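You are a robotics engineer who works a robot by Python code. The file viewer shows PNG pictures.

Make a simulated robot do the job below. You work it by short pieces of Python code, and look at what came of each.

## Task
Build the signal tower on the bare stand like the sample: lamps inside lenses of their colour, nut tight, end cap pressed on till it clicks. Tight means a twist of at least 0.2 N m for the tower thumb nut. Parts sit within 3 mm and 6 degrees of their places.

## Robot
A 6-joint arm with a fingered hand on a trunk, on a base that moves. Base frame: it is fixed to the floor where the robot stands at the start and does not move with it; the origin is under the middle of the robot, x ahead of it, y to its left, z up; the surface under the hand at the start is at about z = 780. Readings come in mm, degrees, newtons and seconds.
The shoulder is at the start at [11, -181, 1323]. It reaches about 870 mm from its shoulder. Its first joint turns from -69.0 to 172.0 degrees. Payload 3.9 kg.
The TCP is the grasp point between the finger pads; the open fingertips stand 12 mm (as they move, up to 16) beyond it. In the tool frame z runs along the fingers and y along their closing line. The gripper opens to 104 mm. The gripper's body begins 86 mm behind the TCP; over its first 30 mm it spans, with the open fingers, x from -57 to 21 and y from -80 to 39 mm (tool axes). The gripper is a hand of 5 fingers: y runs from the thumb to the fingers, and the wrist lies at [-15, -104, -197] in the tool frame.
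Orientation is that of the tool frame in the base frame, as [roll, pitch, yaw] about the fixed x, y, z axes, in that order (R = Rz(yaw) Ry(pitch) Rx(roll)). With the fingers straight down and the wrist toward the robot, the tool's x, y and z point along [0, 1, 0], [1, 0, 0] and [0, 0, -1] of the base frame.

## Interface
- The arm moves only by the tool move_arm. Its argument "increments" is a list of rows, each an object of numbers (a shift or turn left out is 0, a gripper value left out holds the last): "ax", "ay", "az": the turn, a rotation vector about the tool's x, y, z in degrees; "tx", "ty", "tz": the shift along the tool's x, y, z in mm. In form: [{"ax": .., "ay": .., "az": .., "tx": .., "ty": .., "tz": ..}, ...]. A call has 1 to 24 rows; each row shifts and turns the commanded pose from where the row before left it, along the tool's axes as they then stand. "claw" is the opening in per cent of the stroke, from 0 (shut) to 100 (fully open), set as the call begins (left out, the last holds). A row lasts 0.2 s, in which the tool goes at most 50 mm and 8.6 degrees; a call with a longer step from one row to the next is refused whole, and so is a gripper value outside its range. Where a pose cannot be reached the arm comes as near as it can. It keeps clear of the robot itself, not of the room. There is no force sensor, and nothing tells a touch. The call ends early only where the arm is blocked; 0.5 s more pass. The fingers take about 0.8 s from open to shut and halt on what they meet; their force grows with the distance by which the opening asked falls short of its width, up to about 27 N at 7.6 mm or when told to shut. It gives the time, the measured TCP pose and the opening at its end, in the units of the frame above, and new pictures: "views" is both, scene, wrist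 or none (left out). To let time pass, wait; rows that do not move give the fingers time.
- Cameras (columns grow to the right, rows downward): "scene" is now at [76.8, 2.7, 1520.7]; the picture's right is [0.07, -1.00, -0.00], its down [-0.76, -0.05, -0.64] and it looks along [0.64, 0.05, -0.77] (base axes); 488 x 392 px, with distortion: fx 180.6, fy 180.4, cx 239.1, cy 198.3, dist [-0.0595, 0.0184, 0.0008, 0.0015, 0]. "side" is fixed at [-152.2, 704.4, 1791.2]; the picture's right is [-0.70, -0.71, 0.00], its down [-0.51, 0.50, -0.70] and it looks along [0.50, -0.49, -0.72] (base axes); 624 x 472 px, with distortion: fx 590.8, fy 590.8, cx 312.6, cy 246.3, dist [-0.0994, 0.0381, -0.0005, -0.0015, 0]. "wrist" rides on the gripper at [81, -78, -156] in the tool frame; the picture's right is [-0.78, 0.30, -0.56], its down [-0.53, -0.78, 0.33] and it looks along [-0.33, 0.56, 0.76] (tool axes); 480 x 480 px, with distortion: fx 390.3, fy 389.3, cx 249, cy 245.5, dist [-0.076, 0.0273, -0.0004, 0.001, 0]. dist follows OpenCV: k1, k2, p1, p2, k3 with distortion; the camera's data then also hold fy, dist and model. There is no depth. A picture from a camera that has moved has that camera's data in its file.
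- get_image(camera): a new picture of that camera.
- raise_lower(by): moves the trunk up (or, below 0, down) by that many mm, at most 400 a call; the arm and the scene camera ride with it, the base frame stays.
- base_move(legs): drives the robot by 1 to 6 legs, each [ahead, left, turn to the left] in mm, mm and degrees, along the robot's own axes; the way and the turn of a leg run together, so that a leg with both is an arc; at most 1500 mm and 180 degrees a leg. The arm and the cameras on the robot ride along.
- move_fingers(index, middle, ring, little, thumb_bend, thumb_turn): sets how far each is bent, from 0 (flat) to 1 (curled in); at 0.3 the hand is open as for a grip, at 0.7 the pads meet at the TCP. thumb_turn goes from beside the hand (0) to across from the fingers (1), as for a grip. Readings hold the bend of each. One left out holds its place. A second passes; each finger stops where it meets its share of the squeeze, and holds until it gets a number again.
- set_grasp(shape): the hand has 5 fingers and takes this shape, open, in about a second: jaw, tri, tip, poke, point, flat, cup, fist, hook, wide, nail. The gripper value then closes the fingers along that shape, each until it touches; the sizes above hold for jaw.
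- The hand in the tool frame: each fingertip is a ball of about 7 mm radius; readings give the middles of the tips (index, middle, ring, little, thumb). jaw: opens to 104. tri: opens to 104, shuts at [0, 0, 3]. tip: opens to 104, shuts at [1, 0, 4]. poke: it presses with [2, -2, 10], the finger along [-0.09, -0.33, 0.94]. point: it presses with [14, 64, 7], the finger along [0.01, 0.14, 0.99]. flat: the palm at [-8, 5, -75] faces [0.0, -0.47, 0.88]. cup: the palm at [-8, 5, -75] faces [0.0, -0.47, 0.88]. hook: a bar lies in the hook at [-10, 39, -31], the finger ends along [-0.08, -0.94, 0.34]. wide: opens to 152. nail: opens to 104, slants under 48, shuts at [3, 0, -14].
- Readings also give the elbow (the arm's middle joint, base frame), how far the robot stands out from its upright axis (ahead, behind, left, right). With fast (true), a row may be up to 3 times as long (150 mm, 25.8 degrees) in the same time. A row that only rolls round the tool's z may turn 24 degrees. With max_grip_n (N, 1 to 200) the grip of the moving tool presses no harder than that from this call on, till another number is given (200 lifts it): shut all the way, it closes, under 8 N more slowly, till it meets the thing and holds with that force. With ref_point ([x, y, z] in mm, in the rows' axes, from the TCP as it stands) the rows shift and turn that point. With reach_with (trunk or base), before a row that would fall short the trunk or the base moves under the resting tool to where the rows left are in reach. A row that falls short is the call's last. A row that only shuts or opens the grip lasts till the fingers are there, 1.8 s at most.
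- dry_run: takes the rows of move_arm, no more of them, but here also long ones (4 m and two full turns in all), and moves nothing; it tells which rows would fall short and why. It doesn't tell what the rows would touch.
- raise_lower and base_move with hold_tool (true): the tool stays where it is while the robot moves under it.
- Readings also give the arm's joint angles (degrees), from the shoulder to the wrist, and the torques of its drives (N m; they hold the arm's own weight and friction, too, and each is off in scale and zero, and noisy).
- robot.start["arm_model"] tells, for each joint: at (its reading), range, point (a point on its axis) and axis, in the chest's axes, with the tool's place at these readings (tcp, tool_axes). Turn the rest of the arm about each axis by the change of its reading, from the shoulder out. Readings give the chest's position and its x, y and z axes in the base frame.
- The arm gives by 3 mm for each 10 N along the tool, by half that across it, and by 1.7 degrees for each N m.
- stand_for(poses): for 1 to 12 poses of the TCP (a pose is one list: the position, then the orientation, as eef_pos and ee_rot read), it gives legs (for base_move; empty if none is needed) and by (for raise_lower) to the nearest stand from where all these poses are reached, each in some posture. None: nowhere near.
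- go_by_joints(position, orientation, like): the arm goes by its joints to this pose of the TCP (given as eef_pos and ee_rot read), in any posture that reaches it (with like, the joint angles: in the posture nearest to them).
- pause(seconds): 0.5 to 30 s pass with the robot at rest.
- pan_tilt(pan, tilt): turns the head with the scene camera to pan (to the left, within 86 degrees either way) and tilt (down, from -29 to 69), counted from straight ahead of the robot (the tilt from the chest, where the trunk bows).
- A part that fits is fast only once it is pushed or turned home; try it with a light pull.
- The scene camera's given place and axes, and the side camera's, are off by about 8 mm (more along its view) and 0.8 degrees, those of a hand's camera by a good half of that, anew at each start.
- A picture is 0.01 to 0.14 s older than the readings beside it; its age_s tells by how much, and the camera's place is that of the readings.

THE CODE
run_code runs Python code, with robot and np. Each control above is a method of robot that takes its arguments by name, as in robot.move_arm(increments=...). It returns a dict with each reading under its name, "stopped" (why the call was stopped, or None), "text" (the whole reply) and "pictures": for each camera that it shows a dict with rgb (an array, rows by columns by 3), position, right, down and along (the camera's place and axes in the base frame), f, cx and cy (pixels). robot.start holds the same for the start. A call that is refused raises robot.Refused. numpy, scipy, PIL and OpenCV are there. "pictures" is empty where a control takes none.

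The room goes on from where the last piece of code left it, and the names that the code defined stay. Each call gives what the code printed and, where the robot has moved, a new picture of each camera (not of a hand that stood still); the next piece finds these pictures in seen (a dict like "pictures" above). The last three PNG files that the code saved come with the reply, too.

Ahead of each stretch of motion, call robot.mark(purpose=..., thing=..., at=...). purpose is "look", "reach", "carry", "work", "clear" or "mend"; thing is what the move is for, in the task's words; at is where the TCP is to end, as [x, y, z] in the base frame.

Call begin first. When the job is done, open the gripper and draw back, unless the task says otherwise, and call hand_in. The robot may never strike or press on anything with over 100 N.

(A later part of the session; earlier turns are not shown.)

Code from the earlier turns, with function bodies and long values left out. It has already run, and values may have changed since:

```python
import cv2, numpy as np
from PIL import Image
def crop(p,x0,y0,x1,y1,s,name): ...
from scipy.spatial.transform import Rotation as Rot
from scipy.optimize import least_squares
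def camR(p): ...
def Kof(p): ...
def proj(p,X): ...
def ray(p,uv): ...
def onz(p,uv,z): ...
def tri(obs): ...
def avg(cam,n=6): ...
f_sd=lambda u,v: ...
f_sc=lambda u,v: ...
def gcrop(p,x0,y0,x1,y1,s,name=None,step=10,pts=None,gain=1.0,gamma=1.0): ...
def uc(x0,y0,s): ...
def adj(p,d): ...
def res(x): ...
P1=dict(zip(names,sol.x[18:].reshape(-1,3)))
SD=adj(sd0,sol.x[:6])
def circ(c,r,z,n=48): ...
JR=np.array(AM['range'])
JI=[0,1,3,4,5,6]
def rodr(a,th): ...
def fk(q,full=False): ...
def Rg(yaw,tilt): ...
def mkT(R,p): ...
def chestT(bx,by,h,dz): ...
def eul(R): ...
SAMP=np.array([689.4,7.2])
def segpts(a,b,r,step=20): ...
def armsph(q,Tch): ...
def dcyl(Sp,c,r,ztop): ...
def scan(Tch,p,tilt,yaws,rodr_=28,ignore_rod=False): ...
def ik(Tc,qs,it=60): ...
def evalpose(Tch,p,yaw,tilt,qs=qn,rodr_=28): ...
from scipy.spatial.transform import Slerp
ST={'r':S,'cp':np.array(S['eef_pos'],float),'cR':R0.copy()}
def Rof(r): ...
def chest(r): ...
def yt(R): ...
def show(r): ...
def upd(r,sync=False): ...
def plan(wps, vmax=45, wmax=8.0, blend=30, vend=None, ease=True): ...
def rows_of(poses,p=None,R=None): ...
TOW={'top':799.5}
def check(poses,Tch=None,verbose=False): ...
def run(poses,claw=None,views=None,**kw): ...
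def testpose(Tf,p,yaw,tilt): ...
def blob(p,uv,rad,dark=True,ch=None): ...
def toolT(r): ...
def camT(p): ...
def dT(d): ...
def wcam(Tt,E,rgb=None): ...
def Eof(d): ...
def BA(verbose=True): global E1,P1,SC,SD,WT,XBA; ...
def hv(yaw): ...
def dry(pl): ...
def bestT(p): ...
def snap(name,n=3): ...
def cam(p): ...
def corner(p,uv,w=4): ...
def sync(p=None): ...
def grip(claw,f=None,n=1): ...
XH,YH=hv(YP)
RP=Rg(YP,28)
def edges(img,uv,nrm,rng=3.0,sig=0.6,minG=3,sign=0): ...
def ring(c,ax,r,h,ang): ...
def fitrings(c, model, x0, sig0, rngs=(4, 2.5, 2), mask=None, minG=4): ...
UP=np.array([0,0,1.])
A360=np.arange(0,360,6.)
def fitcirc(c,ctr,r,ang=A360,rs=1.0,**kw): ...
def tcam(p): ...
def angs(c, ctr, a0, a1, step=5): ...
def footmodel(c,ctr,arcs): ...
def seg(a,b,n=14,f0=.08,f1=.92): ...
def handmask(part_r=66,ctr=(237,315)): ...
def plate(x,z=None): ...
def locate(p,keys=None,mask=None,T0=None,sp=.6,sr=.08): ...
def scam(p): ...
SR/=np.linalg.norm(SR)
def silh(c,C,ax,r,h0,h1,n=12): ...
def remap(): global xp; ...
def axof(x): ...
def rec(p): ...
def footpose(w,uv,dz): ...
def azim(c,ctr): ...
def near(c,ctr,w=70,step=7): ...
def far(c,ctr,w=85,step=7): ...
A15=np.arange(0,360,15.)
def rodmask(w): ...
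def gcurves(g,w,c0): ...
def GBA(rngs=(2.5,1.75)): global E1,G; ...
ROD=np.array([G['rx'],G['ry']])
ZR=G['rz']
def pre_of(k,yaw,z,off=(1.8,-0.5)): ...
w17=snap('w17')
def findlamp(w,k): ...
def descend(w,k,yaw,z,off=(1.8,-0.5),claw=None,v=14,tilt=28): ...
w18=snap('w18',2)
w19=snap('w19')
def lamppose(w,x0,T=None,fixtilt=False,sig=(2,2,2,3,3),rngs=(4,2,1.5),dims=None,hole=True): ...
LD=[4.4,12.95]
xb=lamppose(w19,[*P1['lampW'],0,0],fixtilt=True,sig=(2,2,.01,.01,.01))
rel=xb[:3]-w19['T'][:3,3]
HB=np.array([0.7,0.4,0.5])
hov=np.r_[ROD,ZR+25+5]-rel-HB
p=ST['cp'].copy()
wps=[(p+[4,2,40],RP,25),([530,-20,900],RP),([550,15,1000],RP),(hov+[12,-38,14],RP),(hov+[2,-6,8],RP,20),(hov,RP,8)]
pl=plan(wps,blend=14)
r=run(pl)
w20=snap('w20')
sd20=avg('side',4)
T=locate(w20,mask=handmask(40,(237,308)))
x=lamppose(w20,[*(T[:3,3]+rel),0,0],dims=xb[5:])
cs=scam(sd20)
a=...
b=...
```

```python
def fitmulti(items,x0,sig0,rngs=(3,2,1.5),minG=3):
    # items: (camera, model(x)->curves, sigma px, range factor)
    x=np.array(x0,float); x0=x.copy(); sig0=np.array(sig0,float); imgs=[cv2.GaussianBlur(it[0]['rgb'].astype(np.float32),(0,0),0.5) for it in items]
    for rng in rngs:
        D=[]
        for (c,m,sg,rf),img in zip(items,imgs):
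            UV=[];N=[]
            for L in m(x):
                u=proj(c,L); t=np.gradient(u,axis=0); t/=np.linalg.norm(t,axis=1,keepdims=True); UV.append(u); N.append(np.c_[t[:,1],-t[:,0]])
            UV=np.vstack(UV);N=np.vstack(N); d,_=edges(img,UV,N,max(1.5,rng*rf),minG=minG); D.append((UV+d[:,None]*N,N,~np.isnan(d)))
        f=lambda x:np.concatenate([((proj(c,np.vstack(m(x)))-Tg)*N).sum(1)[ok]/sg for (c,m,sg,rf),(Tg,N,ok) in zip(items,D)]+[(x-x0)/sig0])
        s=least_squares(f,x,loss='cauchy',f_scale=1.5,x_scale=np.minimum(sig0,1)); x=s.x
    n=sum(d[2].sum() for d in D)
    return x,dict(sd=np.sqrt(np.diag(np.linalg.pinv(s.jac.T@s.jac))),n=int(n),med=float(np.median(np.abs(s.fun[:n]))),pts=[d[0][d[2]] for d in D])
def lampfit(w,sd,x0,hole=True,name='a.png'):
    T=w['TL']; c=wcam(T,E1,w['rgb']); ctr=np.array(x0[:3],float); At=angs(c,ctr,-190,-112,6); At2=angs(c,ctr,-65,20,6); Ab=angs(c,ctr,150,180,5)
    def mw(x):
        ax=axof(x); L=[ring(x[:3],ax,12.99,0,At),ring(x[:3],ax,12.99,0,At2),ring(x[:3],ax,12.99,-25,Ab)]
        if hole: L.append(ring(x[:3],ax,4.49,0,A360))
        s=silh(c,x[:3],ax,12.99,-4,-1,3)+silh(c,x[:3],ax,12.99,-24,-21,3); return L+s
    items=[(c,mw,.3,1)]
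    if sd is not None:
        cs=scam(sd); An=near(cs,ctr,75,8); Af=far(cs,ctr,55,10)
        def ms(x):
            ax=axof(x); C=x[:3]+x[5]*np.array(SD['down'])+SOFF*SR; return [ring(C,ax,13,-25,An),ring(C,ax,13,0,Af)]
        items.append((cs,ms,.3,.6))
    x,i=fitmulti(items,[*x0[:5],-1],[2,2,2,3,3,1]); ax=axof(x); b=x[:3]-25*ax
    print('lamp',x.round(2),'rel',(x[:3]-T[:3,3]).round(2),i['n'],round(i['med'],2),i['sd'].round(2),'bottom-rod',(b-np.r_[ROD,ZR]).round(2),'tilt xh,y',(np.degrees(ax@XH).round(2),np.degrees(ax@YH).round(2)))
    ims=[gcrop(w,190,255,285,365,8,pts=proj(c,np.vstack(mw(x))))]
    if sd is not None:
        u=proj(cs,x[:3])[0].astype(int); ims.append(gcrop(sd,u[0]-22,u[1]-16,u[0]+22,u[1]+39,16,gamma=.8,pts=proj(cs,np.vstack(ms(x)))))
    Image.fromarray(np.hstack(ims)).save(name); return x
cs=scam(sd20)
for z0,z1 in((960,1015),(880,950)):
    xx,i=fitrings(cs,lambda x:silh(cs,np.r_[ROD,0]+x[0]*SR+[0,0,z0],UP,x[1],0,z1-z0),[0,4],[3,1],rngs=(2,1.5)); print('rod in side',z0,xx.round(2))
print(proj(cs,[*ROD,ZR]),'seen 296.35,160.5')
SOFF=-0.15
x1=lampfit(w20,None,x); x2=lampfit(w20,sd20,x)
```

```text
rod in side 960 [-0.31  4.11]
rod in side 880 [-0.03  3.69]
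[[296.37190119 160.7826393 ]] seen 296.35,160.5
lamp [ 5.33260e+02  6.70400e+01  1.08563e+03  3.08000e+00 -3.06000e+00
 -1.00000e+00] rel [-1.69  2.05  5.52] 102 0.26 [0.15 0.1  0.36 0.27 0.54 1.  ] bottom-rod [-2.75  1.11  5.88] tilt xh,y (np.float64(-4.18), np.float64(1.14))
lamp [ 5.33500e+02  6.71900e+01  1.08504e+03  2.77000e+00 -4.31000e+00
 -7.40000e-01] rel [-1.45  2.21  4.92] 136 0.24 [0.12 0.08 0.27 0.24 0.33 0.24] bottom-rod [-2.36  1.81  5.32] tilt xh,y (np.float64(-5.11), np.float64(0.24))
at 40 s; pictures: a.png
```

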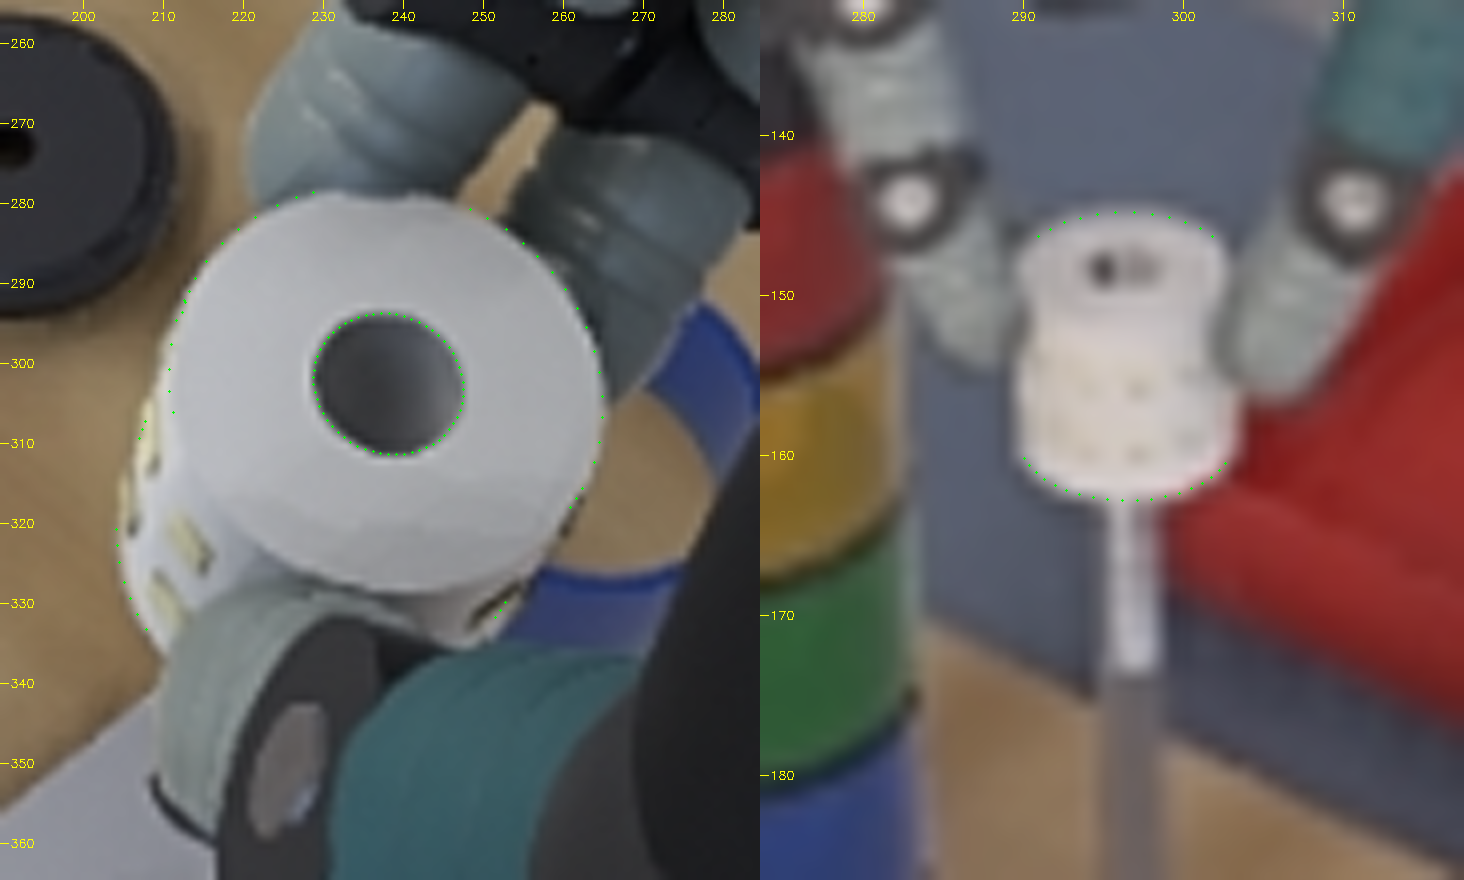

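```python
def align(x,H,zb,rot=True,xy=None):
    # command that stands the held part upright with its lower face at height zb on the rod's axis
    ax=axof(x); b=x[:3]-H*ax; k=np.cross(ax,UP); Rm=Rot.from_rotvec(k/max(np.linalg.norm(k),1e-9)*np.arcsin(np.linalg.norm(k))).as_matrix() if rot else np.eye(3)
    return np.r_[ROD if xy is None else xy,zb]+Rm@(ST['cp']-b),Rm@ST['cR']
x=0.35*x1+0.65*x2
p,R=align(x,25,ZR+3); print(p,yt(R))
run([(0.5*(p+ST['cp'])+[0,0,.5],Slerp([0,1],Rot.from_matrix([ST['cR'],R]))(0.5).as_matrix()),(p,R)])
w21=snap('w21'); sd21=avg('side',4); T=locate(w21,mask=handmask(40,(237,308))); rec(w21)
x1=lampfit(w21,None,[*ROD,ZR+28,0,0]); x2=lampfit(w21,sd21,[*ROD,ZR+28,0,0])
```

```text
[ 536.92438505   64.23366694 1077.28711839] (30.02, 23.21, 0.55)
t 40.8 stop None pos [535.4, 64.1, 1077.5] ytr (29.76, 23.3, 0.55) err [-1.5 -0.1  0.2] w 19.3 q [34.3, 66.6, 0.0, 98.0, 93.6, -86.2, 7.6] ch [-43.1, 338.5, 1211.3]
locate [-0.2   1.4   0.23 -0.03  0.03 -0.09] n 295 med 0.07 sd [0.22 0.18 0.18] -> [ 536.81   64.38 1077.6 ]
bias [ 536.9   64.2 1077.3] [-0.12  0.15  0.31] rot [ 0.14  0.06 -0.13] [9.64, 13.13, -0.3, 2.37, -0.35, 0.73, -0.05]
lamp [ 5.3498e+02  6.6860e+01  1.0826e+03  1.0000e-02 -2.8000e-01 -1.0000e+00] rel [-1.83  2.47  5.  ] 103 0.3 [0.16 0.08 0.35 0.25 0.44 1.  ] bottom-rod [ 0.31 -0.28  2.78] tilt xh,y (np.float64(-0.25), np.float64(-0.14))
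lamp [ 5.34920e+02  6.68300e+01  1.08272e+03  1.00000e-01  9.00000e-02
 -1.80000e-01] rel [-1.89  2.45  5.12] 133 0.28 [0.13 0.07 0.28 0.24 0.42 0.24] bottom-rod [ 0.21 -0.46  2.9 ] tilt xh,y (np.float64(0.03), np.float64(0.13))
at 41 s; pictures: scene, wrist, side, a.png
```

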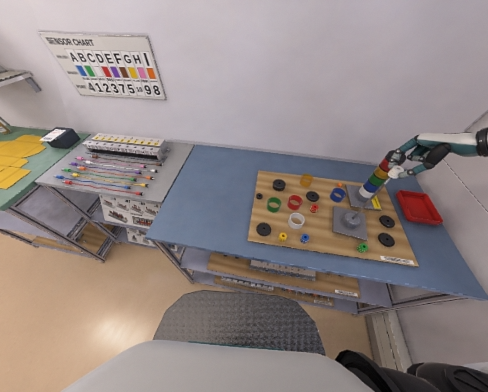

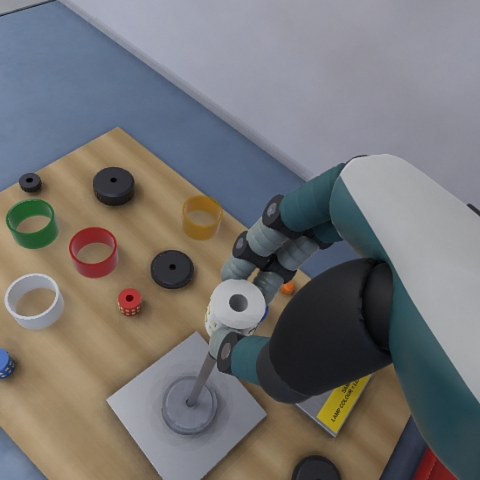

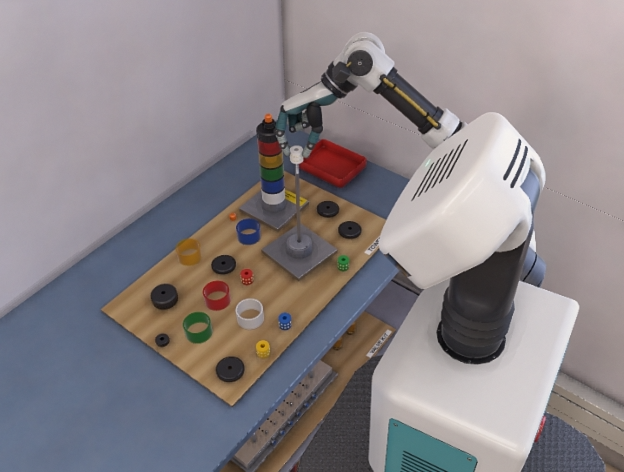

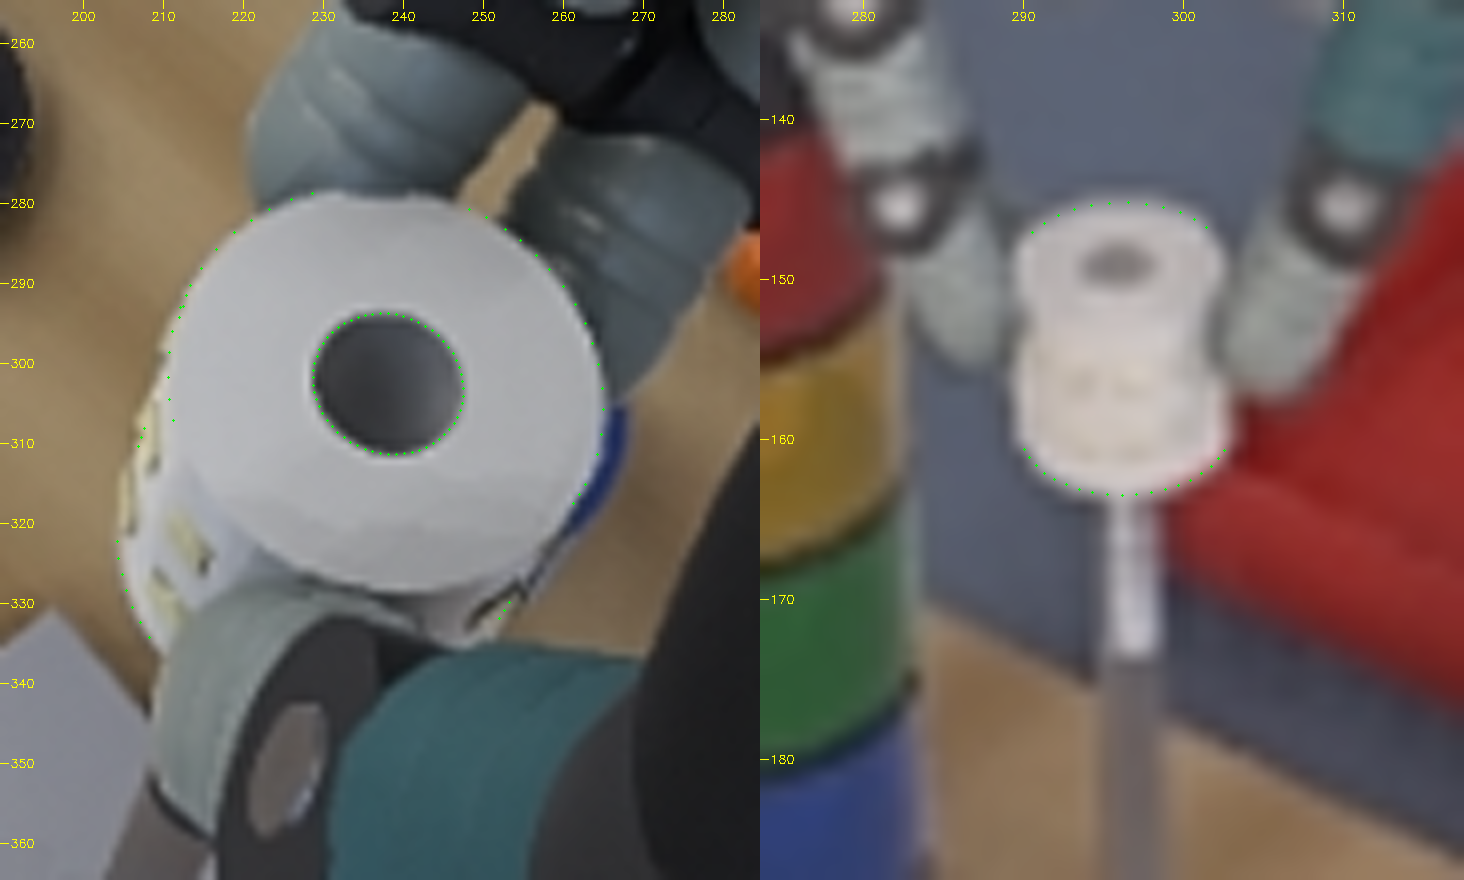

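```python
def partshift(a,b,box=(222,286,254,318)):
    x0,y0,x1,y1=box; A=cv2.cvtColor(a['rgb'],cv2.COLOR_RGB2GRAY).astype(np.float32); B=cv2.cvtColor(b['rgb'],cv2.COLOR_RGB2GRAY).astype(np.float32)
    M=cv2.matchTemplate(B[y0-14:y1+14,x0-14:x1+14],A[y0:y1,x0:x1],cv2.TM_CCOEFF_NORMED); j,i=np.unravel_index(M.argmax(),M.shape)
    f=lambda m,c,p:0.5*(m-p)/(m-2*c+p)
    d=np.array([i-14+(f(M[j,i-1],M[j,i],M[j,i+1]) if 0<i<28 else 0),j-14+(f(M[j-1,i],M[j,i],M[j+1,i]) if 0<j<28 else 0)]); print('shift px',d.round(2),round(float(M.max()),3)); return d
def down(p,R,ds): return [(p+[0,0,-d],R) for d in ds]
x=0.5*(x1+x2); p,R=align(x,25,ZR+2.8,rot=False)
run(down(p,R,(1,3,5,7)))
w22=snap('w22',2); d=partshift(w21,w22); assert np.linalg.norm(d)<1.2
run(down(p,R,(10,16,22,27,30)))
w23=snap('w23'); T=locate(w23,mask=handmask(40,(237,308))); rec(w23); x3=lampfit(w23,None,[*ROD,ZR-2,0,0],hole=False)
gcrop(w23,200,262,280,342,12,'b.png',pts=proj(wcam(T,E1),ring(np.r_[ROD,ZR],UP,3,0,A15)))
```

```text
t 42.1 stop None pos [536.0, 66.3, 1070.3] ytr (29.86, 23.3, 0.55) err [-0.7  1.7  0.1] w 19.3 q [33.0, 66.7, 0.0, 98.3, 93.7, -85.1, 7.3] ch [-43.0, 338.4, 1211.3]
shift px [0.23 0.45] 0.982
t 43.5 stop None pos [537.1, 65.5, 1047.1] ytr (29.86, 23.4, 0.55) err [ 0.4  0.9 -0.1] w 19.4 q [28.9, 67.4, 0.0, 98.5, 94.0, -81.3, 5.7] ch [-43.1, 338.3, 1211.3]
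locate [-0.45  0.47 -0.07 -0.04  0.03 -0.1 ] n 288 med 0.07 sd [0.19 0.15 0.16] -> [ 537.08   65.24 1047.23]
bias [ 536.7   64.6 1047.2] [ 0.41  0.64 -0.02] rot [ 0.25  0.08 -0.09] [9.33, 13.92, 0.0, 2.59, -0.3, 0.77, -0.05]
lamp [ 5.34680e+02  6.70700e+01  1.05287e+03 -1.45000e+00 -1.73000e+00
 -1.00000e+00] rel [-2.39  1.83  5.65] 45 0.43 [0.32 0.17 0.5  0.58 0.53 1.  ] bottom-rod [  0.65   0.56 -26.93] tilt xh,y (np.float64(-0.77), np.float64(-2.12))
at 44 s; pictures: scene, wrist, side, a.png, b.png
```

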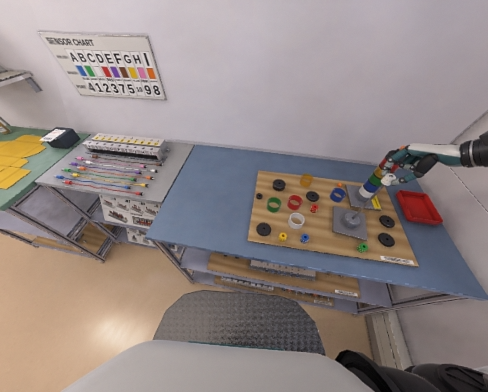

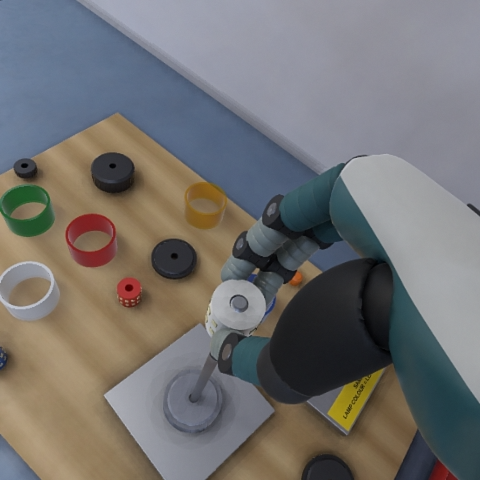

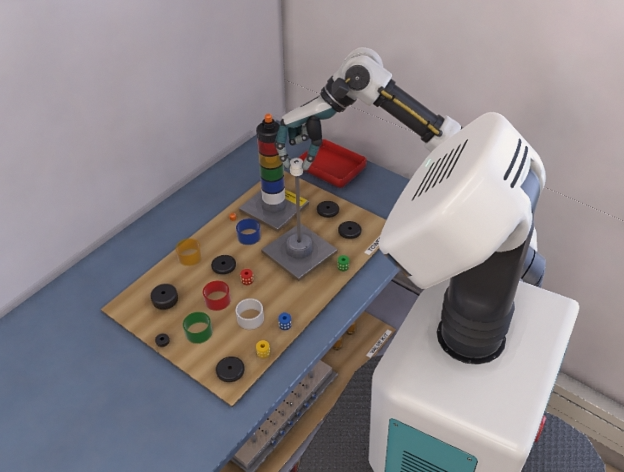

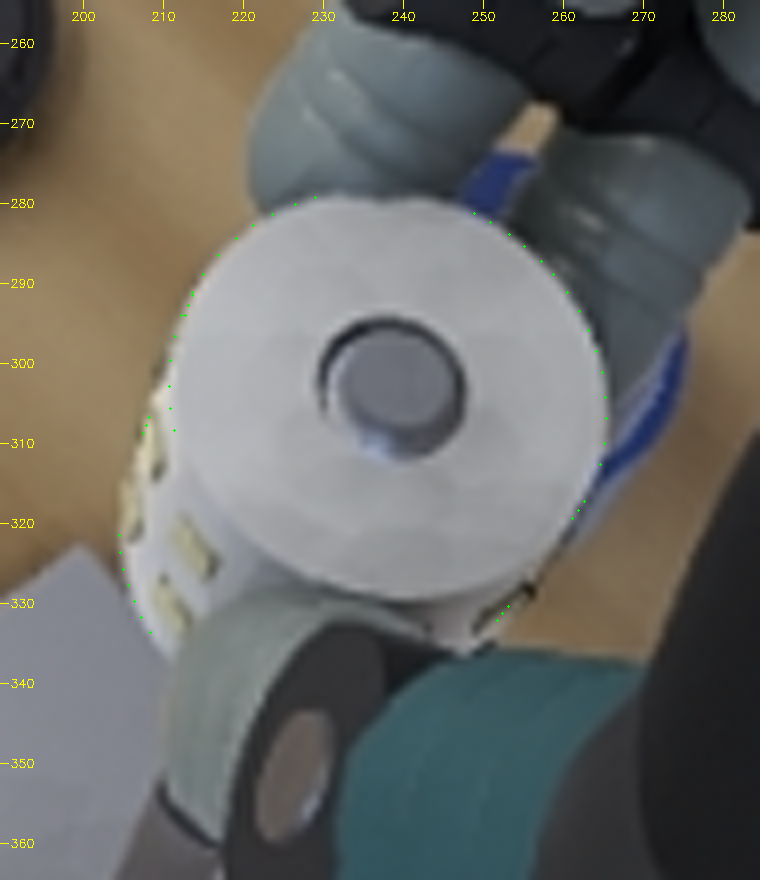

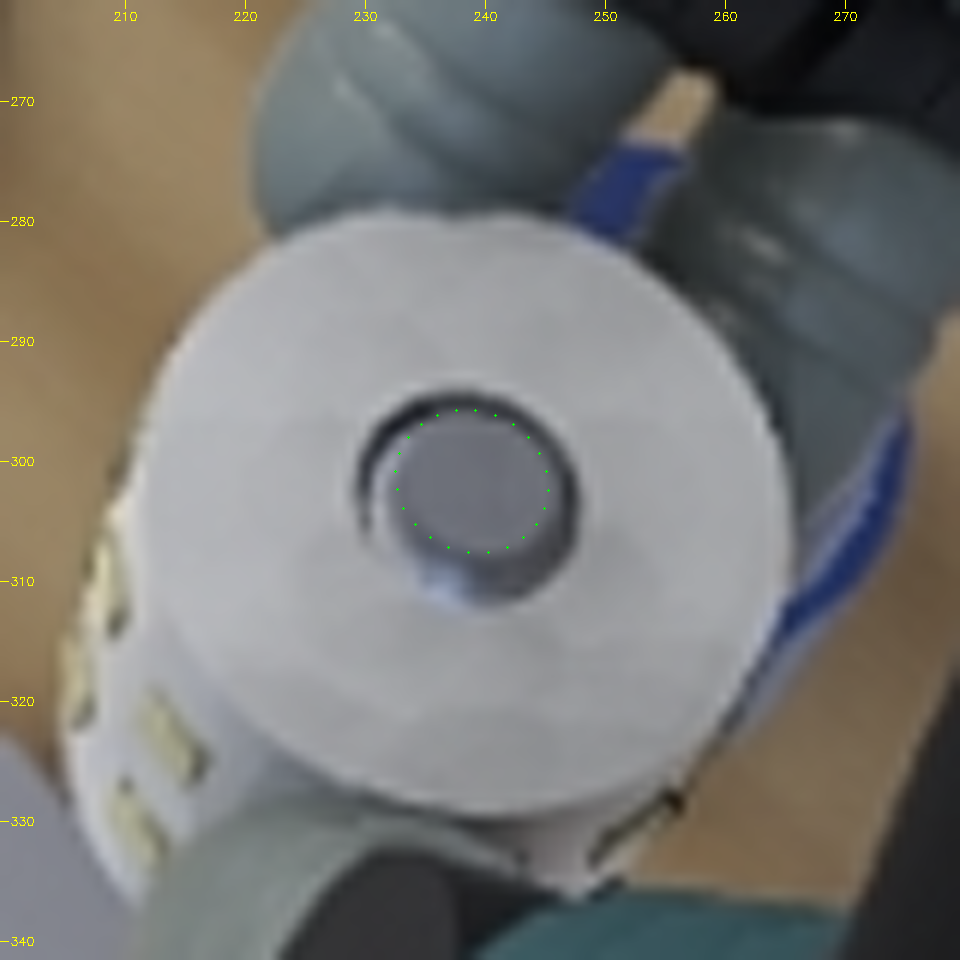

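```python
p=ST['cp']+[-0.5,-0.5,0]; R=ST['cR']
run(down(p,R,(1,3,6,10)))
w24=snap('w24',2); d=partshift(w23,w24,(212,280,264,294)); print(ST['r']['joint torques']); assert np.linalg.norm(d)<2
pl=plan([(np.r_[p[:2]+[-0.2,0.2],856],R),(np.r_[p[:2]+[-0.2,0.2],849],R,5)],vmax=22,blend=0); check(pl); run(pl)
w25=snap('w25'); T=locate(w25,mask=handmask(40,(237,308))); rec(w25); d=partshift(w23,w25,(212,280,232,300))
x3=lampfit(w25,None,[*ROD,855,0,0],hole=False)
Image.fromarray(np.hstack([gcrop(w,170,230,310,400,4) for w in (w23,w25)])).save('b.png')
```

```text
t 44.7 stop None pos [536.4, 64.5, 1037.1] ytr (29.86, 23.4, 0.55) err [ 0.2  0.4 -0.1] w 19.4 q [27.1, 67.7, 0.0, 98.4, 94.2, -79.7, 4.8] ch [-43.2, 338.3, 1211.3]
shift px [-0.02 -0.23] 0.923
[9.49, 13.76, -0.55, 1.97, -0.39, 0.71, -0.03]
rows 11 ikerr 0.0 margin/rod/tower/sample/armz [ 37.  11.  19.  42. 956.] qend [ 15.  53.   0.  88.  83. -69. -12.]
t 47.3 stop None pos [536.7, 64.3, 849.0] ytr (29.97, 23.0, 0.55) err [ 0.7 -0.   0. ] w 19.4 q [14.0, 53.3, 0.0, 88.9, 83.2, -68.8, -11.5] ch [-43.2, 338.9, 1211.3]
locate [-0.75 -0.1   0.32  0.    0.06  0.01] n 203 med 0.06 sd [0.06 0.04 0.1 ] -> [535.68  63.94 849.14]
bias [536.   64.3 849. ] [-0.28 -0.37  0.14] rot [-0.08 -0.01 -0.11] [7.77, 14.16, -0.14, 3.77, -0.44, 0.4, -0.05]
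shift px [ 0.38 -1.52] 0.924
lamp [ 5.3324e+02  6.6140e+01  8.5582e+02 -2.0000e-01 -4.9000e-01 -1.0000e+00] rel [-2.44  2.2   6.68] 40 0.41 [0.35 0.16 0.54 0.6  0.59 1.  ] bottom-rod [  -1.34   -0.9  -224.  ] tilt xh,y (np.float64(-0.33), np.float64(-0.42))
at 47 s; pictures: scene, wrist, side, a.png, b.png
```

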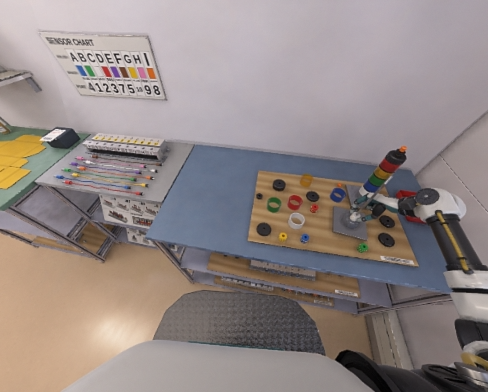

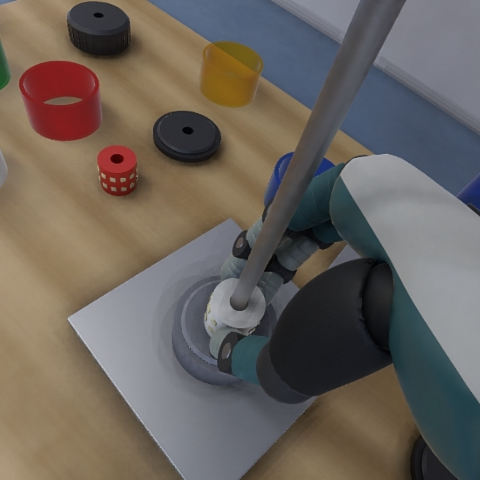

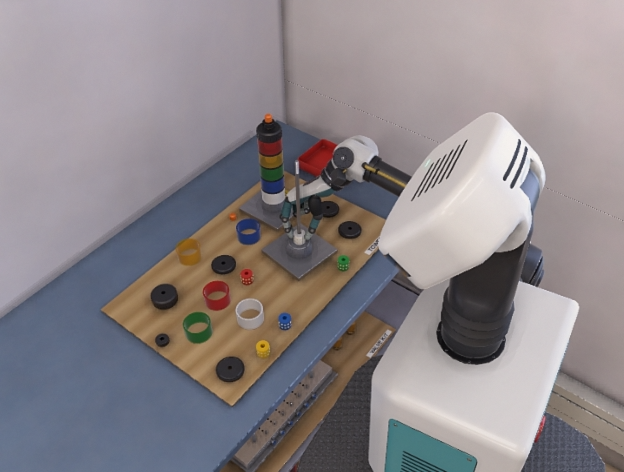

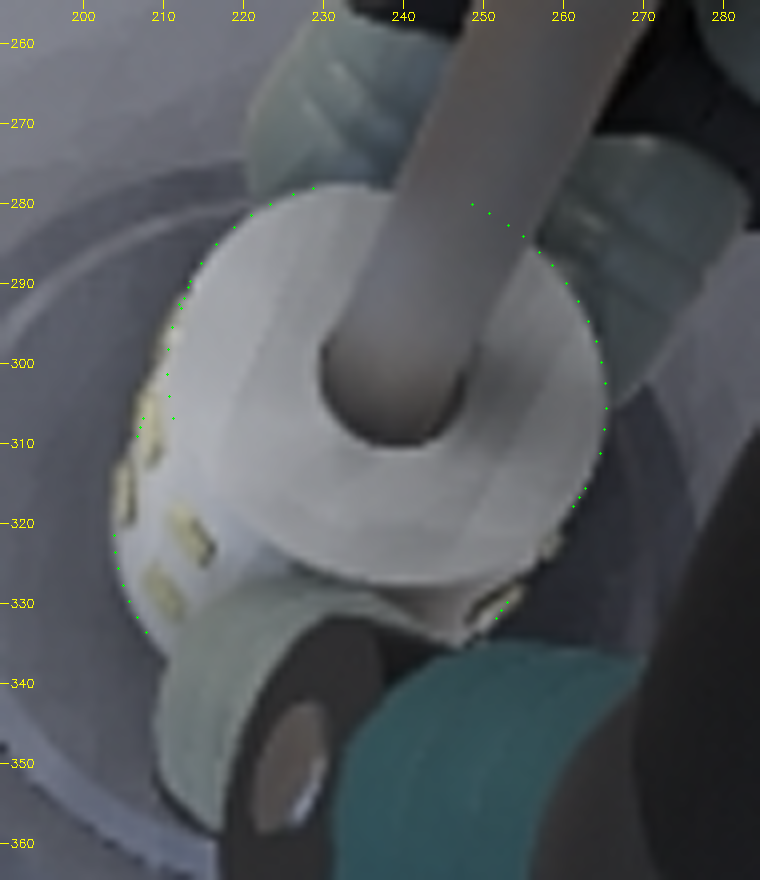

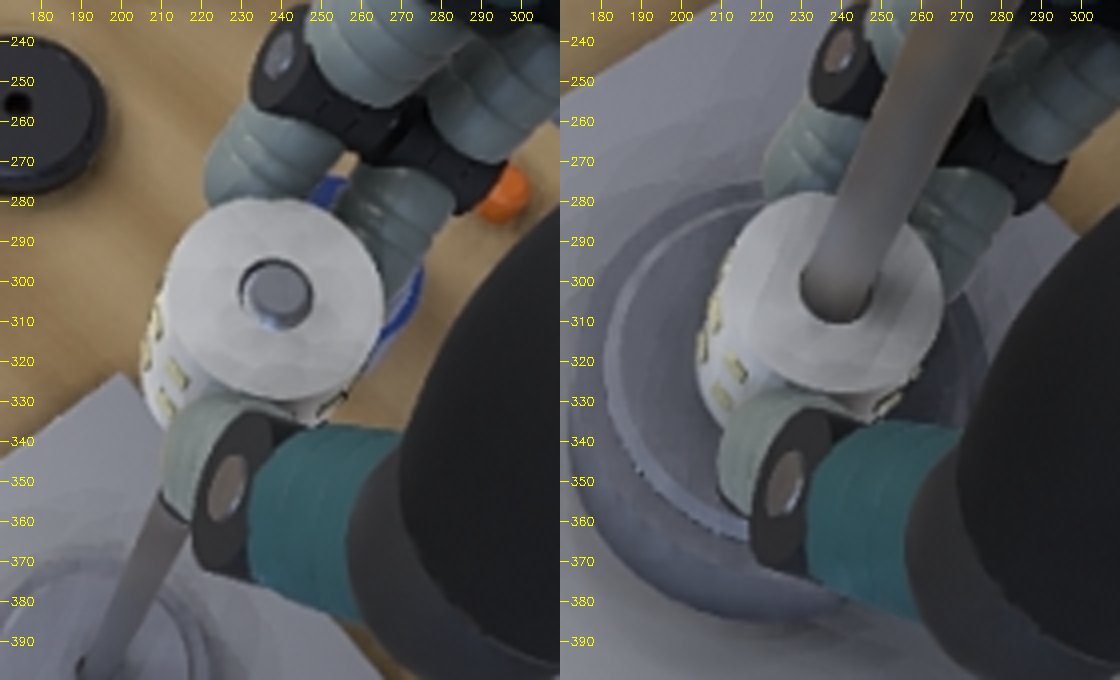

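```python
HS=np.vstack([segpts([-15,-104,-197],[-15,-50,-125],36),
 segpts([0,-45,-115],[0,15,-80],22),segpts([-35,-45,-115],[-35,15,-80],22),
 [[81,-78,-156,26],[50,-85,-165,22]],
 segpts([8,25,-75],[9,54,-38],11,12),segpts([9,54,-38],[9,46,4],9,10),segpts([-9,54,-38],[-9,46,4],9,10),
 segpts([-45,25,-75],[-42,28,-35],11,12),segpts([-27,30,-30],[-25,-7,-55],10,10),
 segpts([0,-35,-90],[0,-50,-45],15,12),segpts([0,-50,-45],[0,-46,3],9,10)])
def check(poses,Tch=None,verbose=False):
    Tch=chest(ST['r']) if Tch is None else Tch; q=np.array(ST['r']['joint angles']); out=[]; Q=[q]
    for P,Rn in poses:
        q,e=ik(np.linalg.inv(Tch)@mkT(Rn,P),q); A,H=armsph(q,Tch); AH=np.vstack([A,H]); Q.append(q)
        mar=min((q-JR[:,0])[[0,1,4,5,6]].min(),(JR[:,1]-q)[JI].min(),q[3]-10)
        out.append([e,mar,dcyl(AH,ROD,4,1056),dcyl(AH,ROD,28,TOW['top']),dcyl(AH,SAMP,29,1062),(A[:,2]-A[:,3]).min()])
        if verbose: print(P.round(),yt(Rn),q.round(),np.round(out[-1]))
    out=np.array(out); Q=np.array(Q); print('rows',len(poses),'ikerr %.1f'%out[:,0].max(),'margin/rod/tower/sample/armz',out[:,1:].min(0).round(),'q2',Q[:,1].min().round(),Q[:,1].max().round(),'dqmax',np.abs(np.diff(Q,axis=0)).max().round(),'qend',q.round()); return out
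SAMP=P1['samplecap'][:2].copy()
p=ST['cp'].copy(); R=ST['cR']
tgt=pre_of('lensW',15,858)
A_=[(p+[0,0,14]-25*XH,R,20),(p+[0,0,30]-45*XH-10*YH,Rg(30,26)),([460,5,885],Rg(35,28)),([425,110,885],Rg(30,28)),(tgt+[-8,-25,15],Rg(17,28)),(tgt,Rg(15,28),20)]
pl=plan(A_,blend=14); check(pl,verbose=True)
try: dry(pl)
except: pass
```

```text
[543.  53. 857.] (30.02, 23.21, 0.55) [ 17.  53.   0.  85.  84. -71. -14.] [  0.  44.  24.  22.  50. 962.]
[549.  36. 868.] (30.01, 24.15, 0.37) [ 20.  54.   0.  81.  86. -74. -17.] [  0.  41.  36.  35.  46. 970.]
[526.  16. 881.] (31.32, 26.53, -0.02) [ 16.  61.   0.  81.  96. -73. -18.] [  0.  42.  19.  39.  67. 990.]
[482.   9. 884.] (33.77, 27.51, -0.02) [  0.  74.   0.  88. 114. -62. -24.] [  0.  50.  19.  39. 110. 990.]
[452.  30. 885.] (33.79, 28.0, 0.0) [-23.  96.   0.  94. 145. -42. -38.] [  0.  19.  21.  42. 137. 989.]
[437.  73. 885.] (31.78, 28.0, -0.0) [-26. 101.   0. 104. 145. -28. -32.] [ 18.  19.  18.  45. 139. 991.]
[427. 116. 884.] (29.37, 28.0, -0.0) [-33. 112.   0. 108. 169. -18. -47.] [ 14.  -5.  23.  63. 163. 989.]
[439. 159. 881.] (25.24, 28.0, -0.0) [-43. 124.   0. 103. 215. -18. -81.] [  0. -51.  37.  66. 158. 987.]
[452. 201. 877.] (21.06, 28.0, -0.0) [ -50.  133.    0.  101.  247.  -20. -104.] [  0. -83.  17.  83. 144. 988.]
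[463. 236. 873.] (17.64, 28.0, -0.0) [ -54.  139.    0.  101.  268.  -22. -118.] [   0. -104.    9.  105.  146.  988.]
[468. 255. 866.] (16.03, 28.0, 0.0) [ -56.  142.    0.  101.  278.  -24. -124.] [   0. -114.   11.  114.  151.  982.]
[472. 268. 858.] (15.0, 28.0, -0.0) [ -59.  145.    0.  101.  285.  -26. -127.] [   0. -121.   13.  118.  154.  976.]
rows 12 ikerr 17.6 margin/rod/tower/sample/armz [-121.    9.   22.   46.  962.] q2 53.0 145.0 dqmax 46.0 qend [ -59.  145.    0.  101.  285.  -26. -127.]
would fall short: row 6, 7 (row 6: the arm can't take that pose from this posture; short by 36.0 mm and 2.0 degrees; another posture of the arm reaches the last pose; with reach_with the robot looks for a place from which the rows are in reach)
fingertips at the last pose, as now bent (base frame): [[486.0, 281.0, 859.0], [488.0, 265.0, 850.0], [483.0, 214.0, 904.0], [484.0, 202.0, 902.0], [454.0, 264.0, 856.0]]
at 47 s; pictures: scene, wrist, side
```

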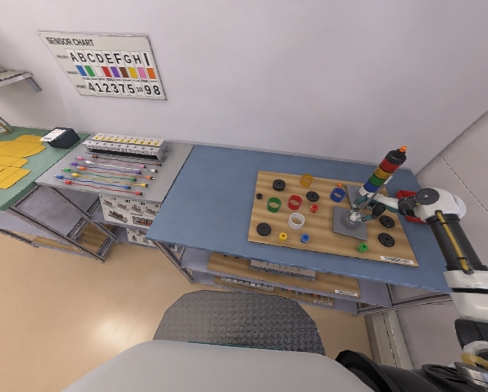

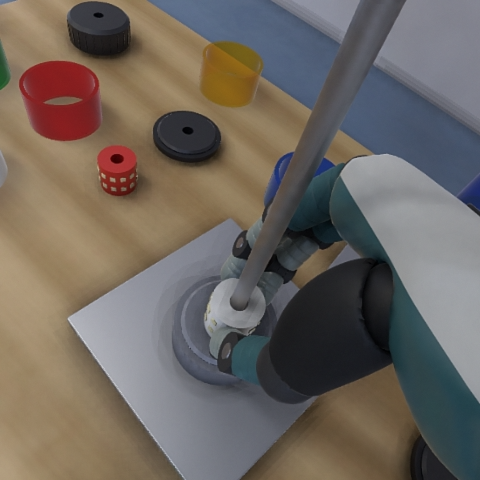

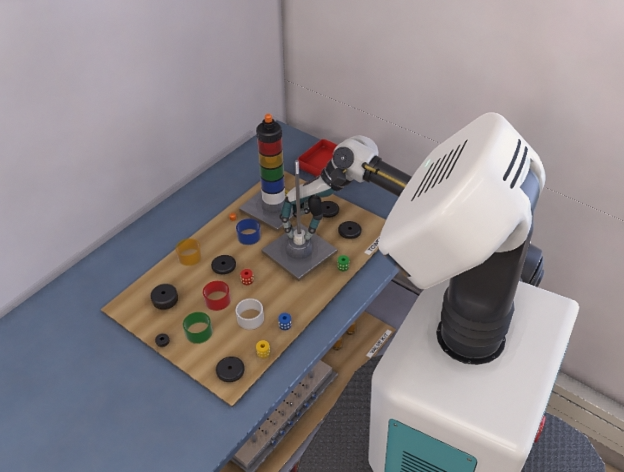

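```python
def over_to(tgt,yaw,tilt=28,via=None):
    p=ST['cp'].copy(); R=ST['cR']; w=[]
    if p[2]<1000: w.append((p+[0,0,30]-5*XH,R,25))
    w+=[(np.r_[ROD,1082]-8*XH,Rg(30,28) if tilt else R)]
    if via is None: via=[([555,150,1092],Rg(0.75*30+0.25*yaw,tilt)),(np.r_[0.3*np.array([555,150])+0.7*tgt[:2],1010],Rg(0.2*30+0.8*yaw,tilt))]
    return w+via+[(tgt+[0,0,35],Rg(yaw,tilt)),(tgt,Rg(yaw,tilt),25)]
tgt=pre_of('lensW',5,858)
pl=plan(over_to(tgt,5),vmax=48,blend=25); check(pl,verbose=True); dry(pl)
```

```text
[537.  62. 866.] (30.02, 23.21, 0.55) [ 15.  55.   0.  89.  85. -70. -11.] [  0.  45.  14.  26.  55. 966.]
[538.  60. 893.] (30.02, 23.56, 0.51) [ 16.  57.   0.  90.  87. -71.  -9.] [  0.  44.  16.  51.  54. 982.]
[539.  60. 937.] (30.01, 24.57, 0.4) [ 18.  61.   0.  92.  91. -73.  -5.] [   0.   42.   18.   93.   53. 1006.]
[539.  60. 984.] (30.01, 25.69, 0.27) [ 23.  64.   0.  94.  94. -77.  -1.] [   0.   38.   19.  140.   53. 1029.]
[ 539.   60. 1032.] (30.0, 26.81, 0.14) [ 29.  66.   0.  93.  96. -82.   2.] [   0.   33.   33.  187.   54. 1044.]
[ 540.   68. 1077.] (29.49, 27.87, 0.02) [ 37.  64.   0.  93.  95. -89.   7.] [   0.   26.   33.  232.   67. 1050.]
[ 548.  112. 1088.] (26.37, 28.0, 0.0) [ 40.  57.   0.  99.  86. -91.  17.] [   0.   24.   36.  247.   84. 1028.]
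[ 548.  158. 1083.] (22.29, 28.0, 0.0) [ 39.  51.   0. 106.  77. -92.  26.] [   0.   23.   69.  247.  108. 1002.]
[ 528.  189. 1053.] (17.24, 28.0, 0.0) [ 30.  50.   0. 117.  71. -87.  36.] [  0.  27.  55. 231. 131. 978.]
[ 506.  219. 1023.] (12.22, 28.0, 0.0) [ 23.  44.   0. 125.  59. -87.  44.] [  0.  19.  61. 208. 164. 940.]
[491. 240. 984.] (8.88, 28.0, 0.0) [ 18.  34.   0. 129.  47. -89.  44.] [  0.  15.  80. 181. 190. 893.]
[482. 254. 939.] (6.97, 28.0, -0.0) [ 12.  25.   0. 128.  37. -88.  39.] [  0.  16.  97. 152. 207. 857.]
[474. 264. 900.] (5.44, 28.0, -0.0) [  8.  18.   0. 127.  30. -85.  35.] [  0.  17. 104. 135. 221. 833.]
[472. 268. 875.] (5.0, 28.0, 0.0) [  6.  16.   0. 125.  27. -82.  32.] [  0.  19. 109. 125. 225. 825.]
[472. 268. 858.] (5.0, 28.0, 0.0) [  5.  15.   0. 123.  27. -79.  31.] [  0.  21. 109. 116. 225. 822.]
rows 15 ikerr 0.0 margin/rod/tower/sample/armz [ 15.  14.  26.  53. 822.] q2 15.0 66.0 dqmax 12.0 qend [  5.  15.   0. 123.  27. -79.  31.]
at 47 s; pictures: scene, wrist, side
```

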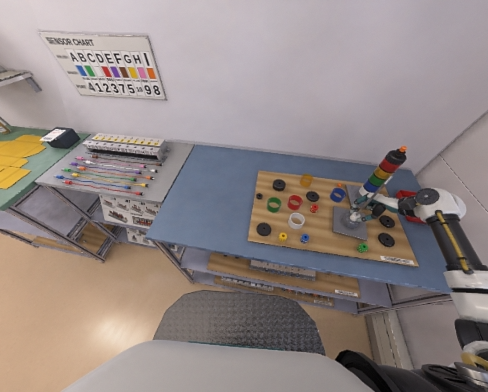

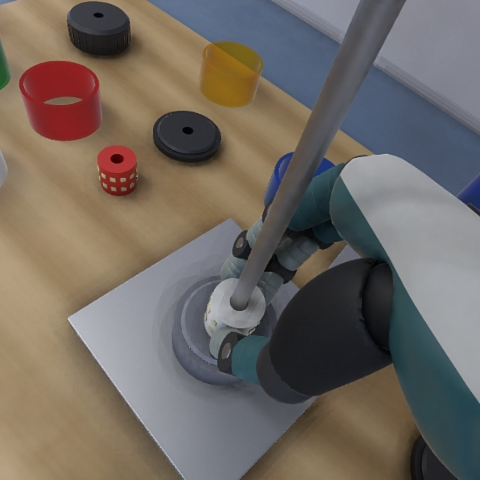

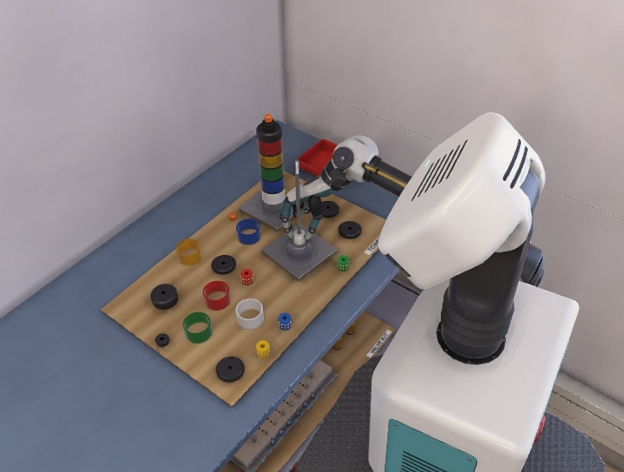

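```python
def release_go(pl,claw,thing,nxt,at,hold=2):
    robot.mark(purpose='clear',thing=thing,at=[float(v) for v in ST['cp']])
    grip(claw)
    robot.mark(purpose='reach',thing=nxt,at=[float(v) for v in at])
    return run(pl)
r=release_go(pl,74,'white lamp','white lens',pre_of('lensW',5,811)); print(r['fingertips'])
w26=snap('w26'); c=cam(w26)
def findlens(w,k,arc=(-215,-20)):
    c=cam(w); ctr=P1[k].copy(); A=angs(c,ctr,*arc,5)
    x,i=fitrings(c,lambda x:[ring(np.r_[x[:2],ctr[2]],UP,27.9,0,A),ring(np.r_[x[:2],ctr[2]],UP,25,0,A)],ctr[:2],[5,5],rngs=(3,2,1.5),minG=2.5)
    print(k,x.round(2),(x-ctr[:2]).round(1),i['n'],round(i['med'],2)); P1[k][:2]=x; return i
i=findlens(w26,'lensW')
gcrop(w26,130,200,350,440,5,'a.png',step=20,pts=i['fit'])
```

```text
t 48.9 stop None pos [535.9, 62.8, 848.4] ytr (29.91, 22.9, 0.46) err [-0.1 -1.5 -0.6] w 76.8 q [13.9, 53.4, 0.0, 89.0, 83.2, -68.8, -11.5] ch [-43.3, 338.5, 1211.3]
[0.4, 0.4, 0.95, 0.97, 0.41, 0.99] [[8.9, 45.5, 4.4], [-9.3, 46.1, 4.0], [-25.3, -7.1, -55.9], [-36.8, -7.6, -63.2], [-0.2, -47.1, 3.0]]
t 52.6 stop None pos [472.2, 268.7, 857.3] ytr (4.9, 27.7, 0.0) err [ 0.   1.1 -0.7] w 76.8 q [5.1, 13.5, 0.0, 123.1, 25.6, -79.9, 30.1] ch [-44.7, 338.7, 1211.2]
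[[8.9, 45.5, 4.4], [-9.3, 46.1, 4.0], [-25.3, -7.1, -55.9], [-37.3, -7.4, -62.9], [-0.2, -47.1, 3.0]]
lensW [471.49 268.82] [-0.  -0.5] 80 0.14
at 53 s; pictures: scene, wrist, side, a.png
```

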